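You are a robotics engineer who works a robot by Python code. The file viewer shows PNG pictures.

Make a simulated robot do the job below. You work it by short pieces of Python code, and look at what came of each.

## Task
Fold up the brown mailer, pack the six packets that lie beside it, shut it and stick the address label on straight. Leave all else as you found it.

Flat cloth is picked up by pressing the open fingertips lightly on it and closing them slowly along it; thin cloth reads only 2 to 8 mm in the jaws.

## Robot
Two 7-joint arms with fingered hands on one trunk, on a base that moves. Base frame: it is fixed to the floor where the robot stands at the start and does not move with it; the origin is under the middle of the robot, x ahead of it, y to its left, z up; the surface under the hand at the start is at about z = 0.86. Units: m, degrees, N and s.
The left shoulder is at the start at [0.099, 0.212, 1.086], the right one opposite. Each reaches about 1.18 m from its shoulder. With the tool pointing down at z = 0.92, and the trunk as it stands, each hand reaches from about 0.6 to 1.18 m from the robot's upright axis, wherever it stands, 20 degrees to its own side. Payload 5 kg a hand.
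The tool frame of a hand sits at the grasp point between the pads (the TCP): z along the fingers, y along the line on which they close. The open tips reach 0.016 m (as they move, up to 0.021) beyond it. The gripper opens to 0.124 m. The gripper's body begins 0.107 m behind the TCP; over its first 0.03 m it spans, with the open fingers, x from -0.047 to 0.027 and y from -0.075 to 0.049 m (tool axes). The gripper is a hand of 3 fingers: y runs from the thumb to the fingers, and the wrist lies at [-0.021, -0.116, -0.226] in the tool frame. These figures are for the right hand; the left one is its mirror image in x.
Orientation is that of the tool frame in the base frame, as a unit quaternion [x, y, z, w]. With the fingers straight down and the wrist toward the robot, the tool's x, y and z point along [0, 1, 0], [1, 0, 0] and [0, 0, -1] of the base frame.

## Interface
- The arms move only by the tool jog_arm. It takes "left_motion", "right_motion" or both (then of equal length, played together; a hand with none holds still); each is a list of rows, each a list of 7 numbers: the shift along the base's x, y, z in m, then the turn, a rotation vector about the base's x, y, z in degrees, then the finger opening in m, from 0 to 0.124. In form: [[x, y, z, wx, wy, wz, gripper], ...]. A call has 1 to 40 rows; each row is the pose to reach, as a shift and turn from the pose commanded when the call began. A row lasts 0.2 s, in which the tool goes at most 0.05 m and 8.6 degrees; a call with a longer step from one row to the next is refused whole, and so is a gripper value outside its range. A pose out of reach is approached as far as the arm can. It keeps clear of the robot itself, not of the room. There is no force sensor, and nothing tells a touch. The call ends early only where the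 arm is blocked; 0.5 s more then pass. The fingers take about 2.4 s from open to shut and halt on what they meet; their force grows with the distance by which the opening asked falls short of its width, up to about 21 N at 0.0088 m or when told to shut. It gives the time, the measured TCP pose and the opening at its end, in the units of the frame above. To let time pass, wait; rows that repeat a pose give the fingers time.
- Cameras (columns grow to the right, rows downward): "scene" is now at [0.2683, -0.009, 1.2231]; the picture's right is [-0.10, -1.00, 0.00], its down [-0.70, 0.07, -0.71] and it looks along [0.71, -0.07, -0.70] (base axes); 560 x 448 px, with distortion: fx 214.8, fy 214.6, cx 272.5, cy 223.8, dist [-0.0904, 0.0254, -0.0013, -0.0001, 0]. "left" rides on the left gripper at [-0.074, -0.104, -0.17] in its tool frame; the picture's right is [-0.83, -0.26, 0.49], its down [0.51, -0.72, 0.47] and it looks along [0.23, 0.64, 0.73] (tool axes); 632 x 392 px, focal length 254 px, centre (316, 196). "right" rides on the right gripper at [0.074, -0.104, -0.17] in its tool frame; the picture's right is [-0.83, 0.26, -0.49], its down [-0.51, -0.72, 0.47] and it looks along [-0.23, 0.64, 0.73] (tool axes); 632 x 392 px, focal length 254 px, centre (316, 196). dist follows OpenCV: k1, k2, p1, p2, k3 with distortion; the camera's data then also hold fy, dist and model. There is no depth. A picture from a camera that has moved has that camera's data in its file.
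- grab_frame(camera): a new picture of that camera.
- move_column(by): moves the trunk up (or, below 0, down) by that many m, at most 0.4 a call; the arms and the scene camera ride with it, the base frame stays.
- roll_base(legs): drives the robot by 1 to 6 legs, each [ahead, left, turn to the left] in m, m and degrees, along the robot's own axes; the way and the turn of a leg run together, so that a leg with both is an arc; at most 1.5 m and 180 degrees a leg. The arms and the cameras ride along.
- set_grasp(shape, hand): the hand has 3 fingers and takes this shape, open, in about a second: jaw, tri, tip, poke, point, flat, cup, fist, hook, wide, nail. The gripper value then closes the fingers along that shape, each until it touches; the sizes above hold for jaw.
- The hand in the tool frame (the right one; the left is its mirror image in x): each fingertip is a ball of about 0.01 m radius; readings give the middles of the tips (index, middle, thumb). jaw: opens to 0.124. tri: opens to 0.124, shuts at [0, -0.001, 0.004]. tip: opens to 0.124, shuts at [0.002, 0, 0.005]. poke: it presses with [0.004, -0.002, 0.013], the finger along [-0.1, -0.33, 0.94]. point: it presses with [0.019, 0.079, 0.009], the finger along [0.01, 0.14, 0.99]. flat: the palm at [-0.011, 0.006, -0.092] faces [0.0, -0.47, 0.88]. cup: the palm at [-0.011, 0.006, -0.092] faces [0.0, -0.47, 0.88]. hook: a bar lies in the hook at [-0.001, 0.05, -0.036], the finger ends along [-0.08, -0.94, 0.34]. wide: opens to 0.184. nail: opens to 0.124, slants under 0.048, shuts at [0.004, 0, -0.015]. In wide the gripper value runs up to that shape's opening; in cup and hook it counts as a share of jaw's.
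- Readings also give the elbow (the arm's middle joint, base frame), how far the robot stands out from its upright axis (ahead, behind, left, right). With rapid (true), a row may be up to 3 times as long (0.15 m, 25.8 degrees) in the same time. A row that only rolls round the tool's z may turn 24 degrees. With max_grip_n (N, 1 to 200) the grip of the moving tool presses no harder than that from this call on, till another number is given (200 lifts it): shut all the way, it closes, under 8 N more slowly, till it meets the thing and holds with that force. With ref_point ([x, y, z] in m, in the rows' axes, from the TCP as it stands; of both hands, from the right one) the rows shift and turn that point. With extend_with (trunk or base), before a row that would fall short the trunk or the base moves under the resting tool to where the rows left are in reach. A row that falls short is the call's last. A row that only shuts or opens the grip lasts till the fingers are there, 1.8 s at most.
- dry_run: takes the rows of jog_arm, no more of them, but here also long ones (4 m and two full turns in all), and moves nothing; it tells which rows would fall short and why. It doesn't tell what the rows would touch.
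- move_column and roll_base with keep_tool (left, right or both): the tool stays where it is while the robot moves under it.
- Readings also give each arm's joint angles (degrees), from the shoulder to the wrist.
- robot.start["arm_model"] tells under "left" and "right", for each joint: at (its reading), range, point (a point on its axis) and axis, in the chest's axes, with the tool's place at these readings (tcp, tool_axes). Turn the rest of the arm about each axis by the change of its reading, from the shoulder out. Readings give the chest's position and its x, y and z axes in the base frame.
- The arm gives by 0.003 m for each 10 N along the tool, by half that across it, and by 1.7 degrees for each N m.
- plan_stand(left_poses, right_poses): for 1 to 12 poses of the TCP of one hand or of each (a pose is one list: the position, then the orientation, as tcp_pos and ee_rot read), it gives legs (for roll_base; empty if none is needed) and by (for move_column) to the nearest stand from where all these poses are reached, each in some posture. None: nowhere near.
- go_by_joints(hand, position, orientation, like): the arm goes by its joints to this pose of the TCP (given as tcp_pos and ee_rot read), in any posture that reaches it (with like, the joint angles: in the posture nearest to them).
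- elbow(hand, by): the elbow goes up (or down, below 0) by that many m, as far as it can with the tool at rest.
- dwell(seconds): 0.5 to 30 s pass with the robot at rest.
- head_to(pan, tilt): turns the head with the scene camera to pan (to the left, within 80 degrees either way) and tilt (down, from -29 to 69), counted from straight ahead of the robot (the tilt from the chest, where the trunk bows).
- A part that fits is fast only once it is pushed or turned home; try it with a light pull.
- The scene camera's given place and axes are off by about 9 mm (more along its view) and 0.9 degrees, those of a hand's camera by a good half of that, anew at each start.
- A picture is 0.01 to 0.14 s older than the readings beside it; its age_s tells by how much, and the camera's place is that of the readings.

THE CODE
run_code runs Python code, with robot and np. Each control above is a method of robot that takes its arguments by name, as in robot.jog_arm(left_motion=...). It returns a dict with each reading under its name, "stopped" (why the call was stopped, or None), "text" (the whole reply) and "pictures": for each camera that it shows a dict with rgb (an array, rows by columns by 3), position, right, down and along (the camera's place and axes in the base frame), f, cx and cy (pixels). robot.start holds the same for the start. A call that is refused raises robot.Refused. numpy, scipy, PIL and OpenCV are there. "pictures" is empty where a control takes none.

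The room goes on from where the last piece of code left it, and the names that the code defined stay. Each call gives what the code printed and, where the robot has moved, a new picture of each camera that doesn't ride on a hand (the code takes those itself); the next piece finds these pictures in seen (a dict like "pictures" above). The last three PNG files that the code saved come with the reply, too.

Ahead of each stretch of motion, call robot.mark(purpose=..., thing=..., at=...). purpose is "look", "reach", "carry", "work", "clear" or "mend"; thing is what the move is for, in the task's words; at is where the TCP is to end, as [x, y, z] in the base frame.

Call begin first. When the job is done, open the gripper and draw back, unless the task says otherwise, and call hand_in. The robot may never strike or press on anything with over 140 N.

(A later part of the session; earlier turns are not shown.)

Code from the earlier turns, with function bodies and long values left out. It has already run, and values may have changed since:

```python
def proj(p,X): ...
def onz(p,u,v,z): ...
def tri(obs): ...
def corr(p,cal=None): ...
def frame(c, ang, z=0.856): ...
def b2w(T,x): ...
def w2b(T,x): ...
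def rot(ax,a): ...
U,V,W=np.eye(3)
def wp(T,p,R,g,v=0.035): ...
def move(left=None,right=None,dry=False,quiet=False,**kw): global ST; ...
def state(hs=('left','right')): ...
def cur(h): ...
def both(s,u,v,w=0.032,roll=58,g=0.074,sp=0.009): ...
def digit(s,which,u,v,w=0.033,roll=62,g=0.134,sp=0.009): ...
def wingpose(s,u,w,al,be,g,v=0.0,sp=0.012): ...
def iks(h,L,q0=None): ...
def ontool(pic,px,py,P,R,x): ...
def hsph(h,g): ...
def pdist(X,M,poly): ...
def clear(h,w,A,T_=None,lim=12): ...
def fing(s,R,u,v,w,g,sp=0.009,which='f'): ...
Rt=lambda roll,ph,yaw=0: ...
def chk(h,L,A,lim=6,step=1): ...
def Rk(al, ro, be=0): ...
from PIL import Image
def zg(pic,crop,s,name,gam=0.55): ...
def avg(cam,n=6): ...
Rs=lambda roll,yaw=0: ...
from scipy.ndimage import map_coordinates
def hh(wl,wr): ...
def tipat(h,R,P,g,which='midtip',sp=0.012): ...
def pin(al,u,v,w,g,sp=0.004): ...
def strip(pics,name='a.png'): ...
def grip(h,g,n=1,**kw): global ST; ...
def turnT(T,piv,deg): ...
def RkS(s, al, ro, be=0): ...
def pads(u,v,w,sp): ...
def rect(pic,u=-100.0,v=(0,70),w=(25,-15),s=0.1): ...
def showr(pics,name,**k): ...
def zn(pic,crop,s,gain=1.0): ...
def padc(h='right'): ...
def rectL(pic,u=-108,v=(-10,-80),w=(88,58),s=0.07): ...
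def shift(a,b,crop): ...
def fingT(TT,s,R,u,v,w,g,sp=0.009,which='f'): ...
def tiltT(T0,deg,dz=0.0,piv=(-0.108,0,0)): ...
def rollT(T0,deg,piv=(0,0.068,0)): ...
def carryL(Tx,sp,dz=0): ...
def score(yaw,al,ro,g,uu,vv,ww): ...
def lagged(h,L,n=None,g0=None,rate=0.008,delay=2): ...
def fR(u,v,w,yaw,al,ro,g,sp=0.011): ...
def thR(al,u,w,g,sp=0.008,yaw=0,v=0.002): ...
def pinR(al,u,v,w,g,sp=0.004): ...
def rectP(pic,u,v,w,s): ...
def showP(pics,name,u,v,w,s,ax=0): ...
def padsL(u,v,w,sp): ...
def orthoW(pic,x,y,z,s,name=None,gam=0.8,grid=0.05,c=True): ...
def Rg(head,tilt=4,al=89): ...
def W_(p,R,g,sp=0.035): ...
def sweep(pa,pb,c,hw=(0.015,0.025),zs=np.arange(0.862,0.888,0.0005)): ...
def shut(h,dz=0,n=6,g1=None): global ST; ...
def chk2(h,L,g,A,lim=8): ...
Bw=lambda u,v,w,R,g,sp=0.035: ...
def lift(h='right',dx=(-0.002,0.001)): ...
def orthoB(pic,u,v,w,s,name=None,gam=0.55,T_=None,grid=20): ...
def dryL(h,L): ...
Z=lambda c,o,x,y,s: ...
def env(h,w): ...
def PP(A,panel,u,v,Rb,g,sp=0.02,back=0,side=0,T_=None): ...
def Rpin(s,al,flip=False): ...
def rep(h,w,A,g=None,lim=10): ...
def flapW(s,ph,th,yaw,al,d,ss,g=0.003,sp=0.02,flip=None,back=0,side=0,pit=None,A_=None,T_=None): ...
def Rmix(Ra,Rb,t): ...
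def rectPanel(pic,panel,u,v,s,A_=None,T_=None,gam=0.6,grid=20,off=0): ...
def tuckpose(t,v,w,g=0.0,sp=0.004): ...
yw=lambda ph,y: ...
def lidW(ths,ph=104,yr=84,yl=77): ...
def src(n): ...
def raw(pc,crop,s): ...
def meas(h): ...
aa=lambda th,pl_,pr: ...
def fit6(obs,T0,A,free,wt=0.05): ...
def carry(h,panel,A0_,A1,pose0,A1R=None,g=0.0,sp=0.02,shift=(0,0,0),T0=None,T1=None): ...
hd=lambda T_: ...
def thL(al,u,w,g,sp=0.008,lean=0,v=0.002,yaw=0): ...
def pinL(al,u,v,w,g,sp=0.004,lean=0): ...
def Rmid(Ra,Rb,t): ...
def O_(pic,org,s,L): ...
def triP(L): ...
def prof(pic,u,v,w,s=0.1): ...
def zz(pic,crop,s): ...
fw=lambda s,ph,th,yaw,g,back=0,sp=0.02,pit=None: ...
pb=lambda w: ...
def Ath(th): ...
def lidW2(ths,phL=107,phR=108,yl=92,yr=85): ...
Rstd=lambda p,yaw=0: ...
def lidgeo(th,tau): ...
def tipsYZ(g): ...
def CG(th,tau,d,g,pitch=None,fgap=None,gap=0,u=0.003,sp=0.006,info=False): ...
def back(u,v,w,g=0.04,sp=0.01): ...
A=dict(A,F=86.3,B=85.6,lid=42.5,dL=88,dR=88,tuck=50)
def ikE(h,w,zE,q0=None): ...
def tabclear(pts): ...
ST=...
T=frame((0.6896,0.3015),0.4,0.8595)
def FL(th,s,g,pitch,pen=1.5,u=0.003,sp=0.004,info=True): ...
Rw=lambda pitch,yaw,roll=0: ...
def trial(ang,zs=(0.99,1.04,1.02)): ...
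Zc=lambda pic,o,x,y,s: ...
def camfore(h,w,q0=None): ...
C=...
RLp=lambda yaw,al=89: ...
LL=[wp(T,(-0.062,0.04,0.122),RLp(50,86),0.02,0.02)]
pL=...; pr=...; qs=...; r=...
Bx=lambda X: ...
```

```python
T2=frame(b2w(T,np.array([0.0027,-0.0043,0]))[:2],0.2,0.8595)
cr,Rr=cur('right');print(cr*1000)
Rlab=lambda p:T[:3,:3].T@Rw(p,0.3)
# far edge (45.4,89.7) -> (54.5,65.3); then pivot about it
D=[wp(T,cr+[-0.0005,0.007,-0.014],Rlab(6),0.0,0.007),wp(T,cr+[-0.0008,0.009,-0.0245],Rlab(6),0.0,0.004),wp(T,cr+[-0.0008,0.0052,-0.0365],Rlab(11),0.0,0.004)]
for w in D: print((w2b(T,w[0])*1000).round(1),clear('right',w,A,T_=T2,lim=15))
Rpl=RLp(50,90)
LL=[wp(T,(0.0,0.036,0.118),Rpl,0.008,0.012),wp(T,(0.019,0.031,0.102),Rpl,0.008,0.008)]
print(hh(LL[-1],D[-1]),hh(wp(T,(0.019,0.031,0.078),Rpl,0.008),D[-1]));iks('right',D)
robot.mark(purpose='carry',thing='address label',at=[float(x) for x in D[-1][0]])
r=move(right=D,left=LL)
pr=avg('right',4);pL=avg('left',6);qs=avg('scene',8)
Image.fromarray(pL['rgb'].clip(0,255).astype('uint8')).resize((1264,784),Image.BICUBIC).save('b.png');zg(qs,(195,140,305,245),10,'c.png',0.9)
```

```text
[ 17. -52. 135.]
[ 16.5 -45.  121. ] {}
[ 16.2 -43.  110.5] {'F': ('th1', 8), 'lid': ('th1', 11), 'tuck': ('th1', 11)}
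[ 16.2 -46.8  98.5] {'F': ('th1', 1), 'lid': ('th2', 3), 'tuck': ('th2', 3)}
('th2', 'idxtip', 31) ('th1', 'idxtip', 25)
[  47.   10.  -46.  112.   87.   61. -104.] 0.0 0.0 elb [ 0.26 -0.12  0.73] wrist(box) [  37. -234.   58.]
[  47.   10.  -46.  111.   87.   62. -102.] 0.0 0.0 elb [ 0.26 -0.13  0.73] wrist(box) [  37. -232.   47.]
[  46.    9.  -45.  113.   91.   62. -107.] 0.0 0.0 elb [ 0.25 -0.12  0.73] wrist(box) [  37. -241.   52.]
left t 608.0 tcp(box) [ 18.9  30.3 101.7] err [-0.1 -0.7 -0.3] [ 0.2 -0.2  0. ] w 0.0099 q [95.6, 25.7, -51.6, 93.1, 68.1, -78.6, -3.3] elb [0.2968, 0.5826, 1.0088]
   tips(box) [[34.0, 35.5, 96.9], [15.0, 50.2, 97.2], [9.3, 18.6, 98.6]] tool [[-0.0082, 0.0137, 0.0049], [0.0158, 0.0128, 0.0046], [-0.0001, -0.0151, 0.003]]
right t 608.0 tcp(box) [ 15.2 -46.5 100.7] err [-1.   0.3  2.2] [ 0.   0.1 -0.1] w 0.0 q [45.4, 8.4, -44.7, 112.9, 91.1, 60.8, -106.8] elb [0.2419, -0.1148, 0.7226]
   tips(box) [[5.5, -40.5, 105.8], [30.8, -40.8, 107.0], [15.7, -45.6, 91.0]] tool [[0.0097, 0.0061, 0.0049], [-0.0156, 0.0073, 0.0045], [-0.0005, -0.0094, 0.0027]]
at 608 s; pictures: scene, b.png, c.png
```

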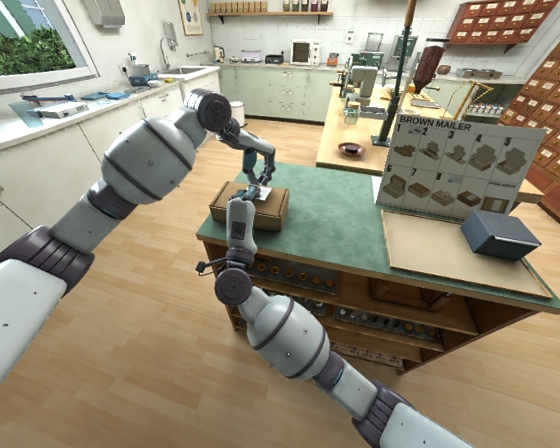

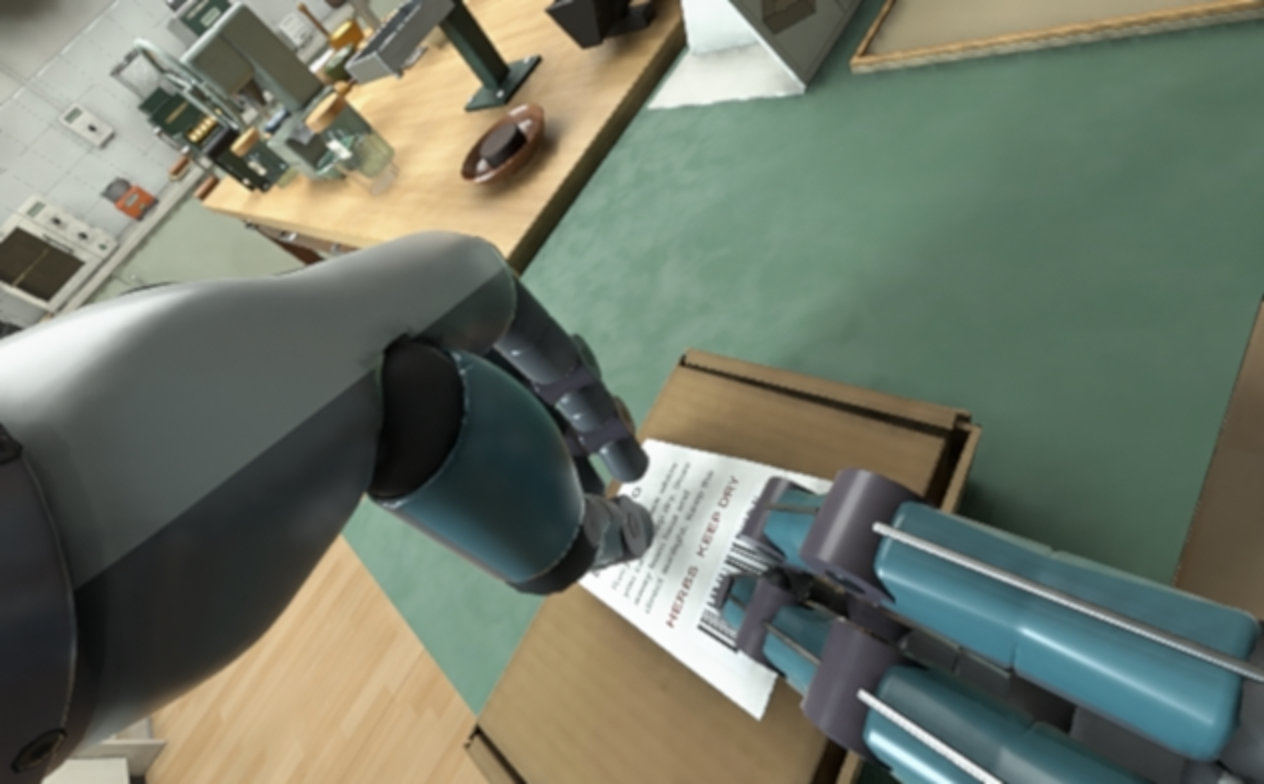

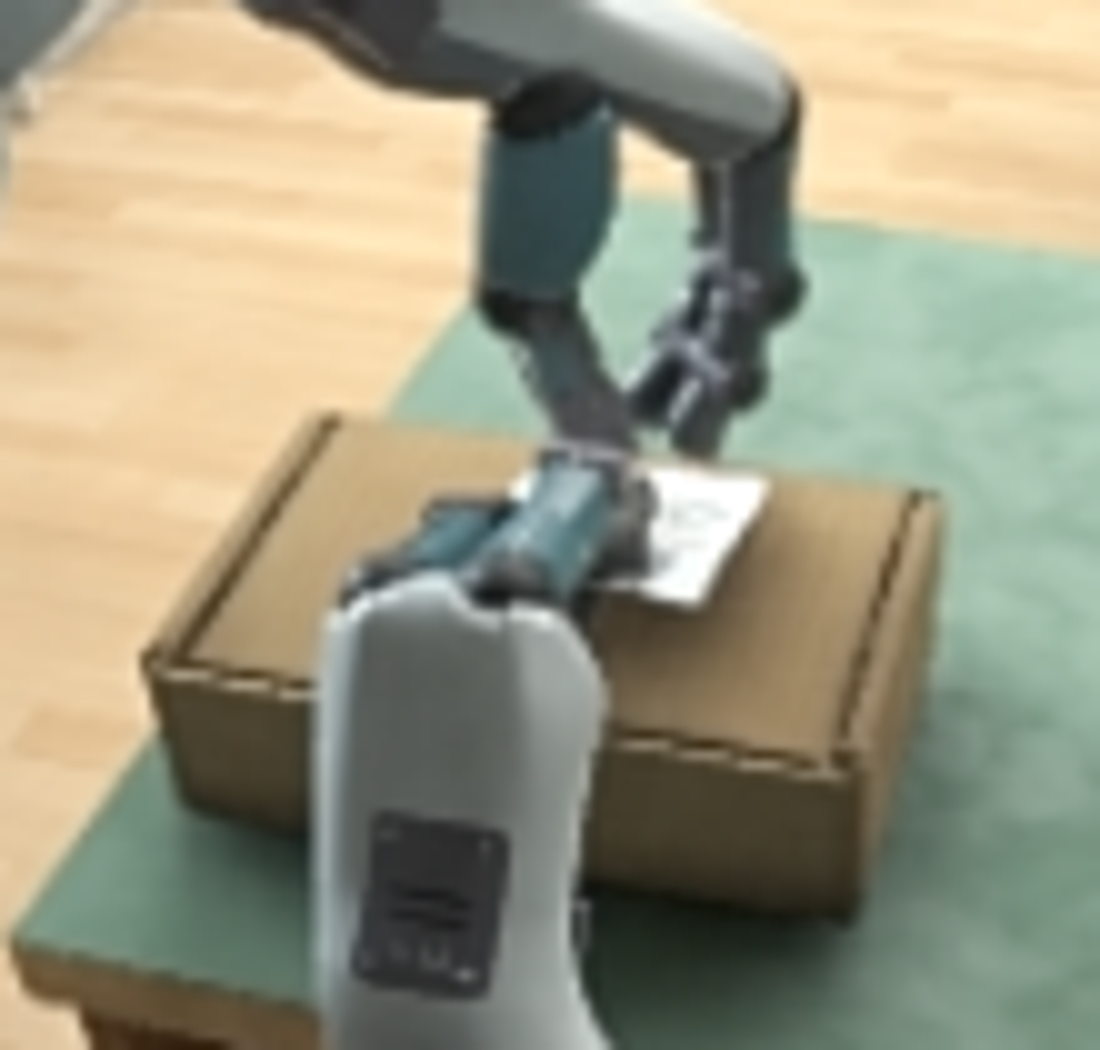

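```python
zg(pL,(305,165,500,270),6,'a.png',0.9);zg(pL,(225,270,430,392),6,'b.png',0.9)
def orthoT(pic,u,v,w,s,name,gam=0.8):
    uu,vv=np.meshgrid(np.arange(u[0],u[1],s),np.arange(v[1],v[0],-s));X=np.stack([uu,vv,np.full_like(uu,w)],-1).reshape(-1,3)/1000
    P=np.array(proj(corr(pic),b2w(T,X)));im=np.stack([map_coordinates(pic['rgb'][...,c].astype(float),[P[:,1],P[:,0]],order=3) for c in range(3)],-1).reshape(*uu.shape,3)
    im=((im.clip(0,255)/255)**gam*255).astype('uint8');Image.fromarray(im).save(name);return im
_=orthoT(pL,(-120,125),(-90,80),65.5,0.2,'c.png')
```

```text
at 608 s; pictures: a.png, b.png, c.png
```

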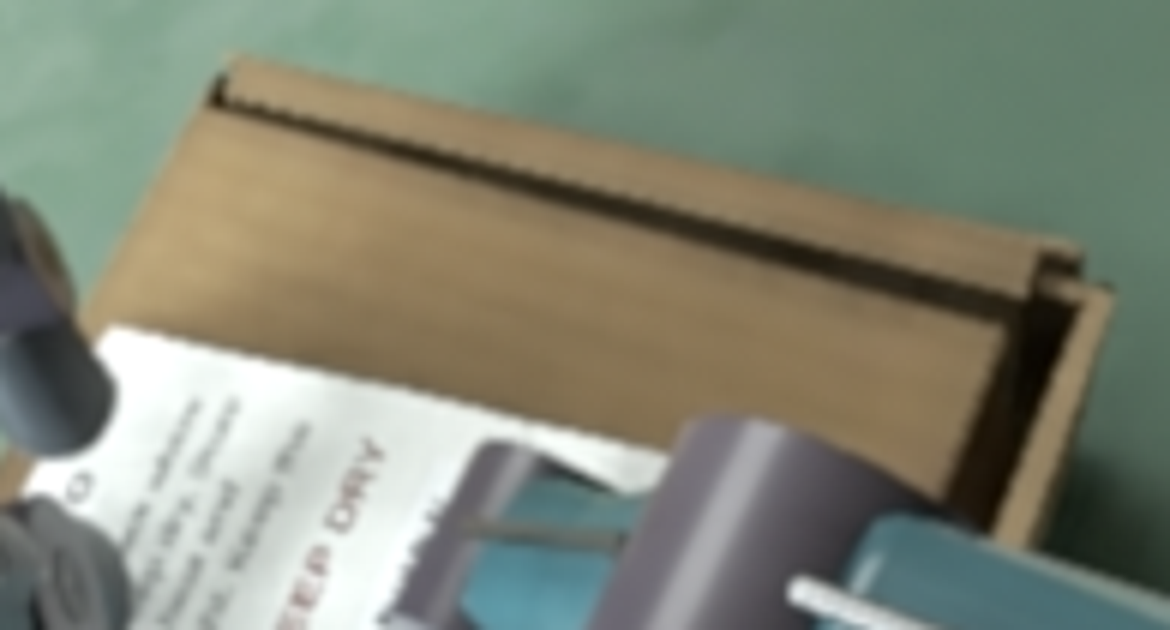

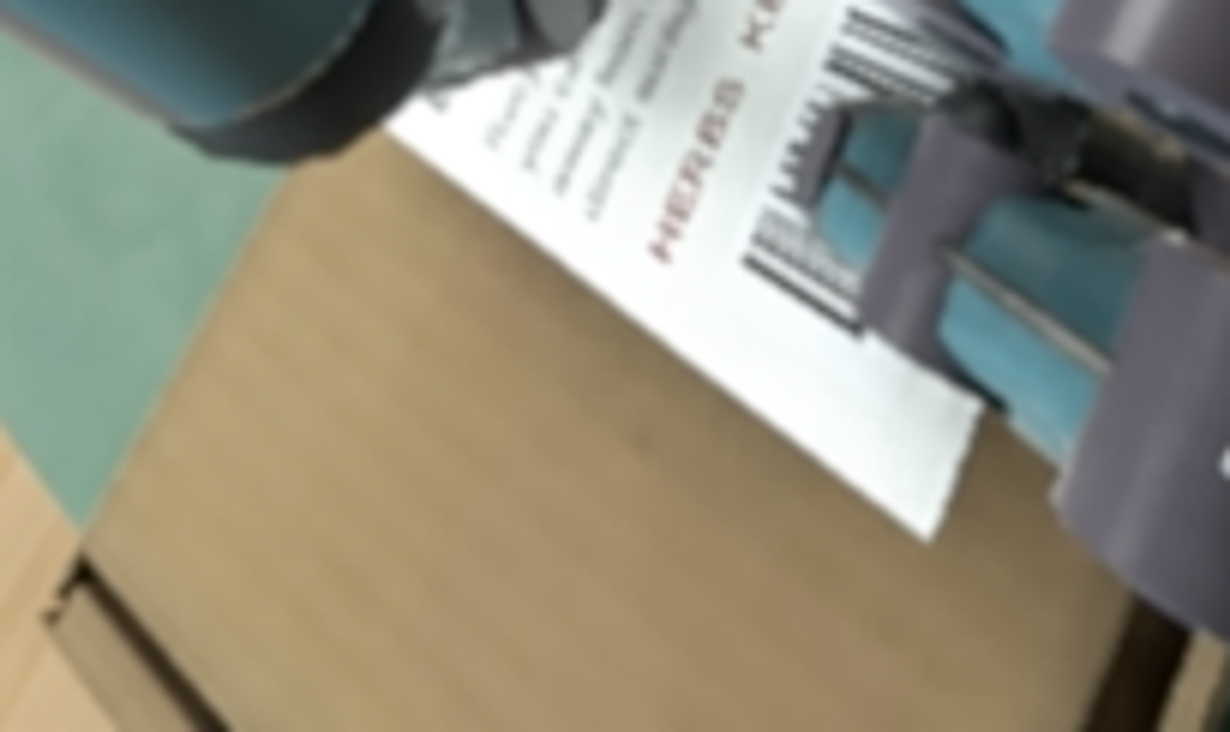

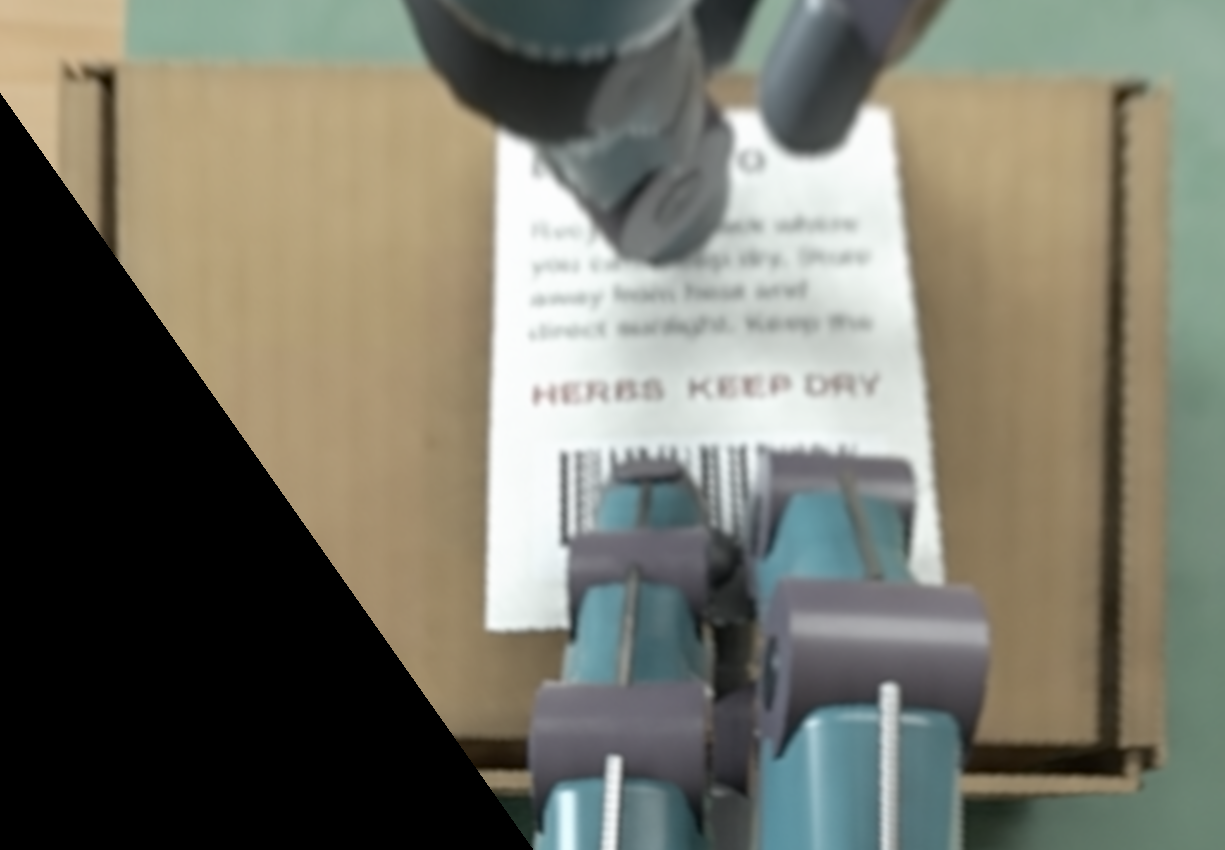

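```python
im=orthoT(pL,(-120,125),(-90,80),65.5,0.2,'c.png',1.0).astype(float);G_=im.mean(2);Bl=im[...,2];GR=im[...,0]-im[...,1]
def eline(img,vert,a0,a1,c0,c1,hw,sg):
    P=[]
    for a in range(a0,a1,4):
        c=int(round(c0+(c1-c0)*(a-a0)/(a1-a0)));s=(img[a-2:a+2,c-hw:c+hw+1].mean(0) if vert else img[c-hw:c+hw+1,a-2:a+2].mean(1))
        g=(sg*np.gradient(s)).clip(0)**2
        if g.sum()>0: P.append((a,c-hw+(g*np.arange(len(g))).sum()/g.sum()))
    P=np.array(P);k=np.polyfit(P[:,0],P[:,1],1);return k,np.std(P[:,1]-np.polyval(k,P[:,0])).round(2)
cam=w2b(T,np.array(corr(pL)['position']))*1000;print('cam',cam.round(1))
def vaz(k1,k2):
    y=(k2[1]-k1[1])/(k1[0]-k2[0]);x=np.polyval(k1,y);u,v=-120+0.2*x,80-0.2*y;d=np.array([u-cam[0],v-cam[1]]);d*=np.sign(d[1]);return round(np.degrees(np.arctan2(-d[0],d[1])),2),round(v)
kl,s1=eline(Bl,True,140,560,497,488,12,1);kr,s2=eline(Bl,True,125,560,892,942,12,-1);print('label',kl,kr,s1,s2,vaz(kl,kr))
kb1,s1=eline(GR,False,135,420,65,68,12,1);kb2,s2=eline(GR,False,920,1100,77,82,12,1);print('back edge',np.degrees(-kb1[0]),np.degrees(-kb2[0]),s1,s2,'overall',np.degrees(-(np.polyval(kb2,1010)-np.polyval(kb1,280))/730))
kf1,s1=eline(G_,False,480,525,740,740,10,-1);kf2,s2=eline(G_,False,970,1085,742,743,10,-1);print('front edge',np.degrees(-(np.polyval(kf2,1030)-np.polyval(kf1,502))/528))
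kR,s1=eline(G_,True,110,730,1112,1097,10,-1);kL,s2=eline(G_,True,90,240,118,118,8,1);print('lid sides',kL,kR,s1,s2,vaz(kL,kR))
kW,s1=eline(GR,True,110,740,1170,1163,10,-1);print('right wall outer',np.degrees(kW[0]),s1)
ke,s1=eline(Bl,False,872,886,108,108,12,1);ke2,s2=eline(Bl,False,738,758,110,110,12,1);print('far edge v',80-0.2*np.polyval(ke,880),80-0.2*np.polyval(ke2,748),'lid back v',80-0.2*np.polyval(kb2,920))
```

```text
cam [  12.3 -102.6  274.2]
label [-2.62828844e-02  5.01225041e+02] [1.18274941e-01 8.76695757e+02] 0.35 0.93 (np.float64(1.5), 599)
back edge -0.8975903103038072 -1.2764199747295628 0.37 0.29 overall -1.014307605147782
front edge -0.5835784117843064
lid sides [9.81154051e-03 1.14315101e+02] [-2.42326906e-02  1.11395806e+03] 0.38 0.18 (np.float64(-0.52), -5793)
right wall outer -0.5707889662178591 0.42
far edge v 58.402034172363315 57.98571904775521 lid back v 65.27194476546691
at 608 s; pictures: c.png
```

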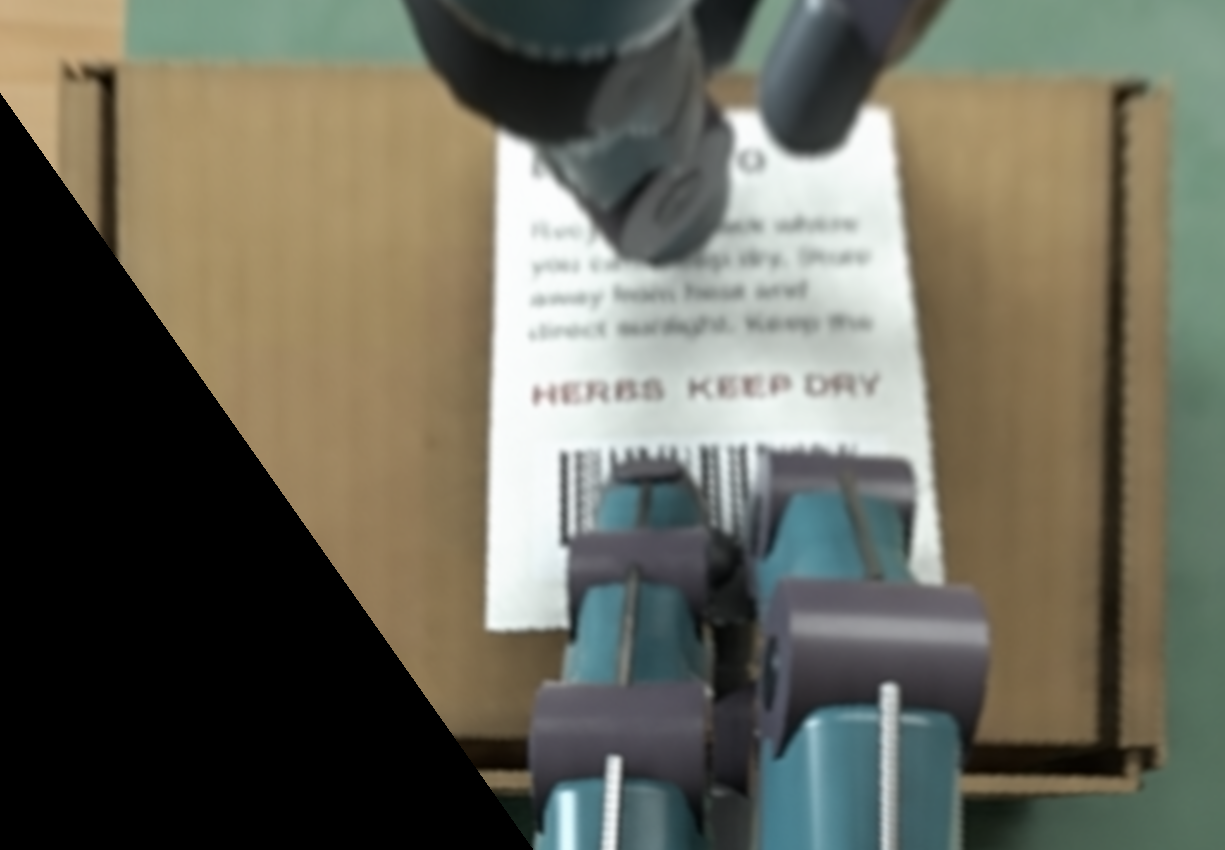

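```python
cr,Rr=cur('right');piv=np.array([0.019,0.057,0.066]);Rz_=rot(W,-2.1)
w_=wp(T,piv+Rz_@(cr-piv),Rz_@Rr,0.0,0.0015)
r=move(right=[w_]);pL=avg('left',6)
im=orthoT(pL,(-120,125),(-90,80),65.5,0.2,'c.png',1.0).astype(float);G_=im.mean(2);Bl=im[...,2];GR=im[...,0]-im[...,1]
kl,s1=eline(Bl,True,140,560,497,472,22,1);kr,s2=eline(Bl,True,125,560,892,928,22,-1);print('label',kl,kr,s1,s2,vaz(kl,kr))
kR,s1=eline(G_,True,110,730,1112,1097,10,-1);kL,s2=eline(G_,True,90,240,118,118,8,1);print('lid sides',kL,kR,s1,s2,vaz(kL,kR))
ke,s1=eline(Bl,False,872,886,110,110,16,1);ke2,s2=eline(Bl,False,738,758,110,110,16,1);print('far edge v',80-0.2*np.polyval(ke,880),80-0.2*np.polyval(ke2,748))
```

```text
right t 609.0 tcp(box) [ 11.9 -44.7  97.8] err [-0.5  1.9 -0.7] [ 0.2  0.  -0.2] w 0.0 q [46.0, 7.2, -45.3, 111.5, 89.7, 62.9, -107.3] elb [0.2449, -0.1073, 0.7265]
   tips(box) [[2.4, -38.3, 102.9], [27.7, -39.5, 104.1], [12.4, -43.8, 88.1]] tool [[0.0097, 0.0061, 0.0049], [-0.0156, 0.0073, 0.0045], [-0.0005, -0.0094, 0.0027]]
label [-7.45286616e-02  5.06968209e+02] [7.21412057e-02 8.81684310e+02] 0.41 0.91 (np.float64(-0.59), 591)
lid sides [9.73209253e-03 1.14533775e+02] [-2.43189793e-02  1.11381072e+03] 0.35 0.18 (np.float64(-0.53), -5789)
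far edge v 57.093145105852976 57.84492424813864
at 609 s; pictures: scene, c.png
```

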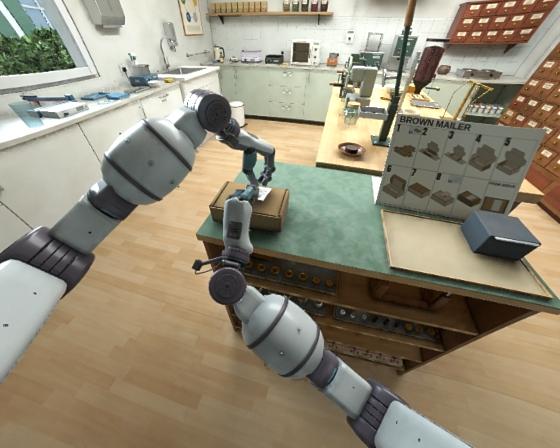

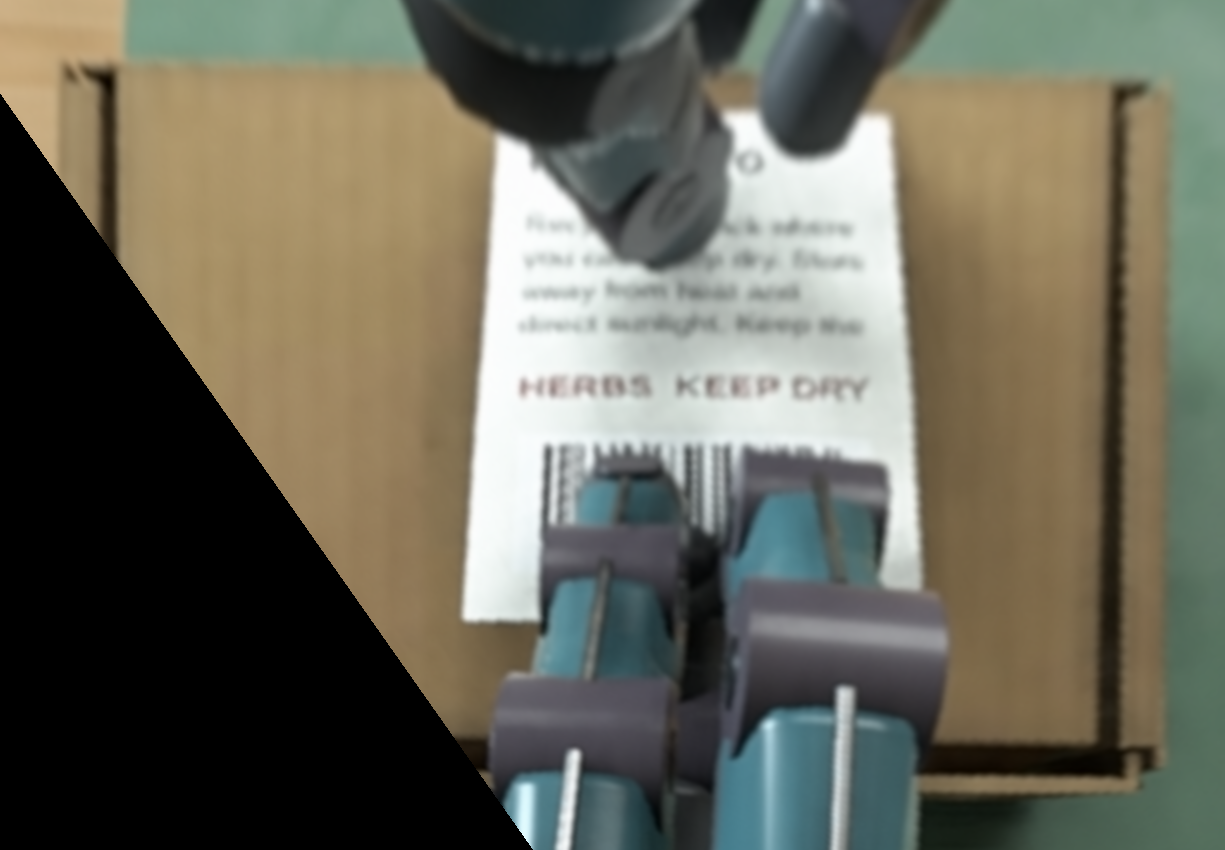

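```python
cr,Rr=cur('right')
LL=[wp(T,(0.019,0.0335,0.088),Rpl,0.008,0.005),wp(T,(0.019,0.0335,0.076),Rpl,0.008,0.003)]
robot.mark(purpose='work',thing='address label, pressed onto the lid',at=[float(x) for x in LL[-1][0]])
r=move(left=LL,right=[wp(T,cr+[0,0.003,0],Rr,0.0,0.001)]);pL1=avg('left',4)
cr,Rr=cur('right')
D=[wp(T,cr+[0,-0.001,0.006],Rr,0.010,0.002),wp(T,cr+[0,-0.018,0.009],Rr,0.012,0.005),wp(T,cr+[0.004,-0.06,0.016],Rr,0.02,0.014)]
for w in D: print(clear('right',w,A,T_=T2,lim=8))
robot.mark(purpose='clear',thing='address label',at=[float(x) for x in D[-1][0]])
r=move(right=D,max_grip_n=200);state(['left'])
pL=avg('left',6);qs=avg('scene',8)
_=orthoT(pL,(-120,125),(-90,80),65.5,0.2,'a.png',1.0);zg(qs,(195,140,305,245),10,'c.png',0.9);zg(pL,(225,140,530,392),4,'b.png',1.0)
```

```text
left t 610.9 tcp(box) [19.1 33.4 82.4] err [ 0.1 -0.1  6.4] [ 0.4 -0.3 -0.1] w 0.0077 q [94.0, 25.7, -51.8, 92.6, 67.2, -76.9, -4.2] elb [0.295, 0.5862, 0.9946]
   tips(box) [[33.1, 37.1, 78.4], [15.5, 51.9, 77.9], [11.5, 24.3, 79.0]] tool [[-0.0083, 0.0118, 0.0041], [0.0147, 0.0118, 0.0046], [0.0, -0.0119, 0.0033]]
right t 610.9 tcp(box) [ 10.3 -43.5  98.5] err [-2.1  0.2 -0. ] [ 0.3 -0.   0. ] w 0.0 q [46.2, 7.1, -45.1, 111.1, 89.8, 62.8, -107.0] elb [0.2459, -0.1051, 0.7246]
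   tips(box) [[0.8, -37.2, 103.6], [26.6, -38.8, 104.6], [10.8, -42.6, 88.8]] tool [[0.0097, 0.0061, 0.0049], [-0.0161, 0.007, 0.0041], [-0.0005, -0.0094, 0.0027]]
{'F': ('th1', 3), 'lid': ('th2', 5), 'tuck': ('th2', 5)}
{'F': ('th2', 8)}
{}
right t 614.3 tcp(box) [  14.9 -102.4  116.2] err [-1.5  1.2  1.7] [ 0.3 -0.   0. ] w 0.0203 q [42.6, 6.5, -48.2, 117.5, 87.7, 64.6, -112.0] elb [0.2144, -0.1108, 0.7187]
   tips(box) [[6.9, -93.2, 135.1], [31.6, -94.5, 134.7], [15.1, -103.1, 92.7]] tool [[0.0083, 0.0202, 0.0052], [-0.0164, 0.0198, 0.0049], [-0.0002, -0.0232, 0.0037]]
left t 614.3 tcp(box) [20.2 33.1 82.2] err [ 1.2 -0.4  6.2] [ 0.1 -0.2  0. ] w 0.0081 q [94.2, 25.6, -51.9, 92.4, 67.3, -77.3, -4.1] elb [0.2953, 0.5825, 0.9981]
   tips(box) [[35.2, 37.0, 78.4], [18.2, 53.6, 76.9], [10.9, 22.5, 79.6]] tool [[-0.0089, 0.0126, 0.0039], [0.0148, 0.0144, 0.0053], [0.0004, -0.0141, 0.0025]]
at 614 s; pictures: scene, a.png, c.png, b.png
```

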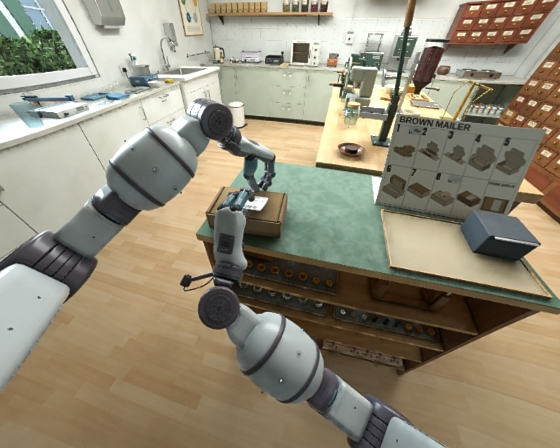

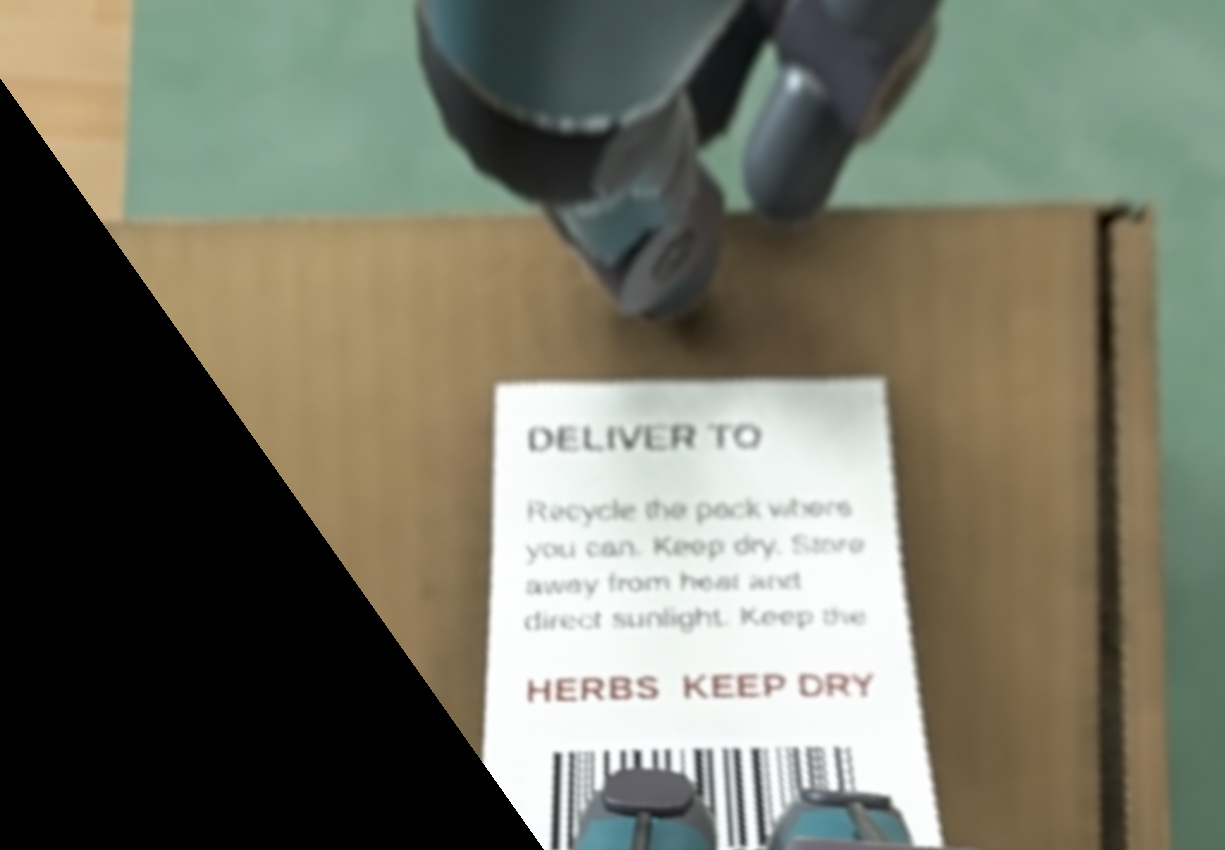

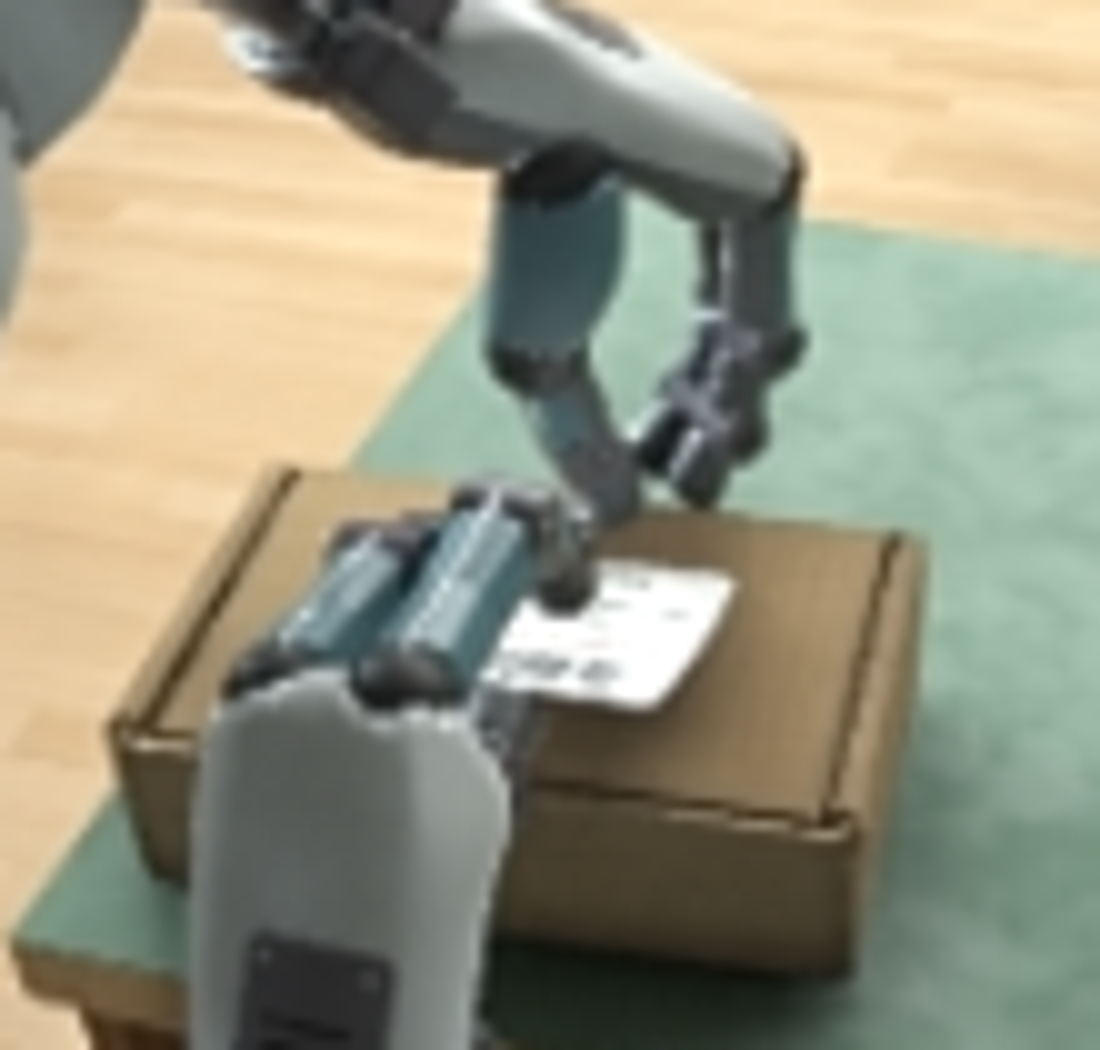

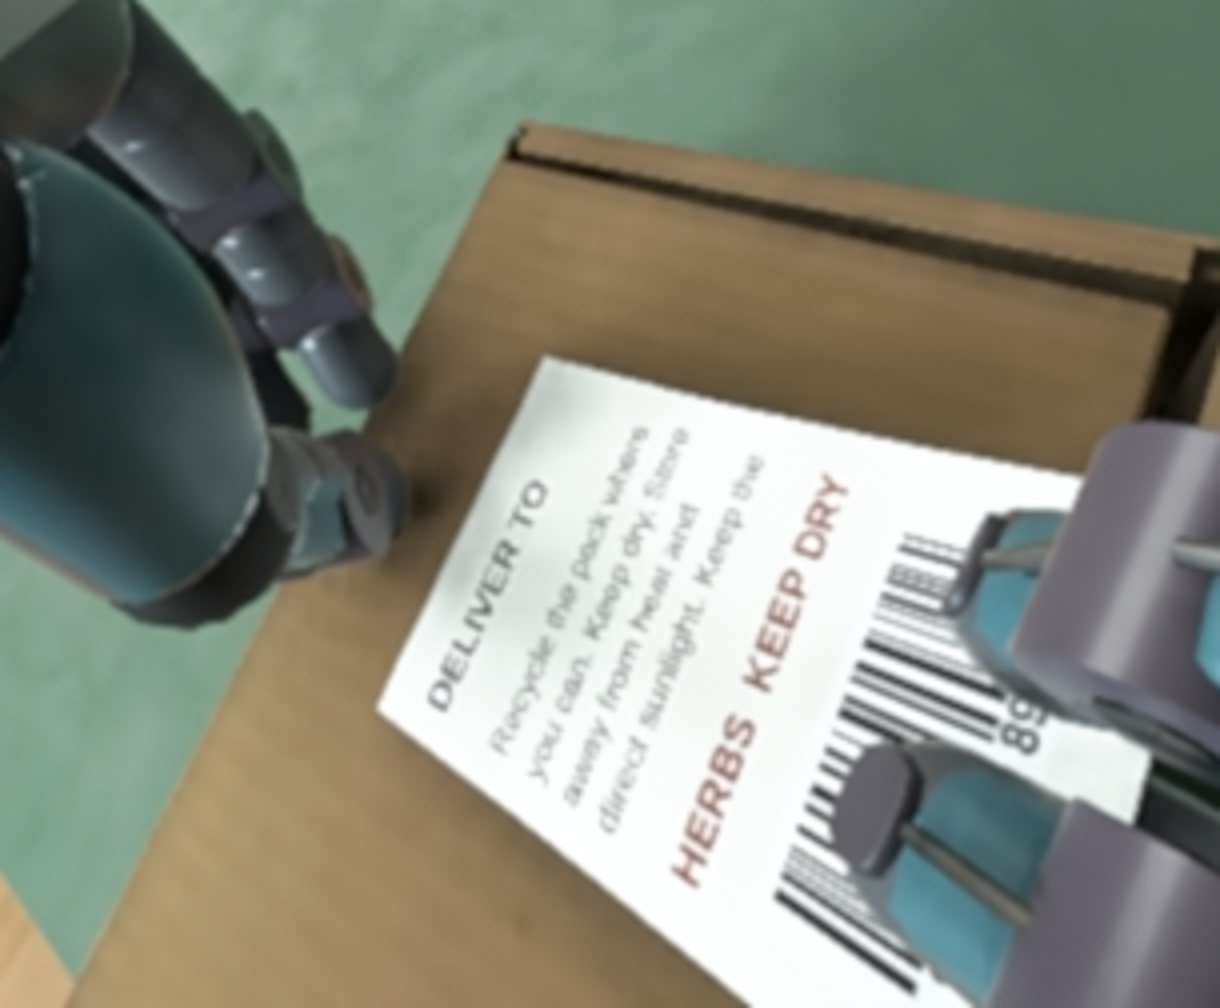

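```python
pr=avg('right',8)
zg(pL1,(225,140,530,392),4,'a.png',1.0)
Image.fromarray(pr['rgb'].clip(0,255).astype('uint8')).resize((1264,784),Image.BICUBIC).save('b.png')
zg(pr,(200,180,380,360),6,'c.png',0.55)
print(ST['text'])
```

```text
clock: 614.3
left_tcp_pos: [0.7228, 0.2815, 0.9417]
left_ee_rot: [0.905, 0.426, 0.0, 0.002]
left_gripper_width: 0.0081
left_shape: wide
left_fingertips: [[-0.0089, 0.0126, 0.0039], [0.0148, 0.0144, 0.0053], [0.0004, -0.0141, 0.0025]]
left_joint angles: [94.2, 25.6, -51.9, 92.4, 67.3, -77.3, -4.1]
left_elbow: [0.2953, 0.5825, 0.9981]
right_tcp_pos: [0.5873, 0.2859, 0.9757]
right_ee_rot: [0.553, 0.536, 0.444, 0.458]
right_gripper_width: 0.0203
right_shape: jaw
right_fingertips: [[0.0083, 0.0202, 0.0052], [-0.0164, 0.0198, 0.0049], [-0.0002, -0.0232, 0.0037]]
right_joint angles: [42.6, 6.5, -48.2, 117.5, 87.7, 64.6, -112.0]
right_elbow: [0.2144, -0.1108, 0.7187]
right joints allow a turn about the tool's z of: [240.0, -80.0]
trunk travel left (down, up): [-0.374, 0.189]
robot x, y, heading: [-0.0444, 0.0553, 18.1]
stands out: [0.861, 0.279, 0.487, 0.329]
chest position: [0.0124, 0.0772, 1.1901]
chest axes: [[0.8141, 0.2622, -0.5182], [-0.3066, 0.9518, 0.0], [0.4932, 0.1589, 0.8553]]
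head pan, tilt: [-5.7, 44.4]
at 614 s; pictures: a.png, b.png, c.png
```

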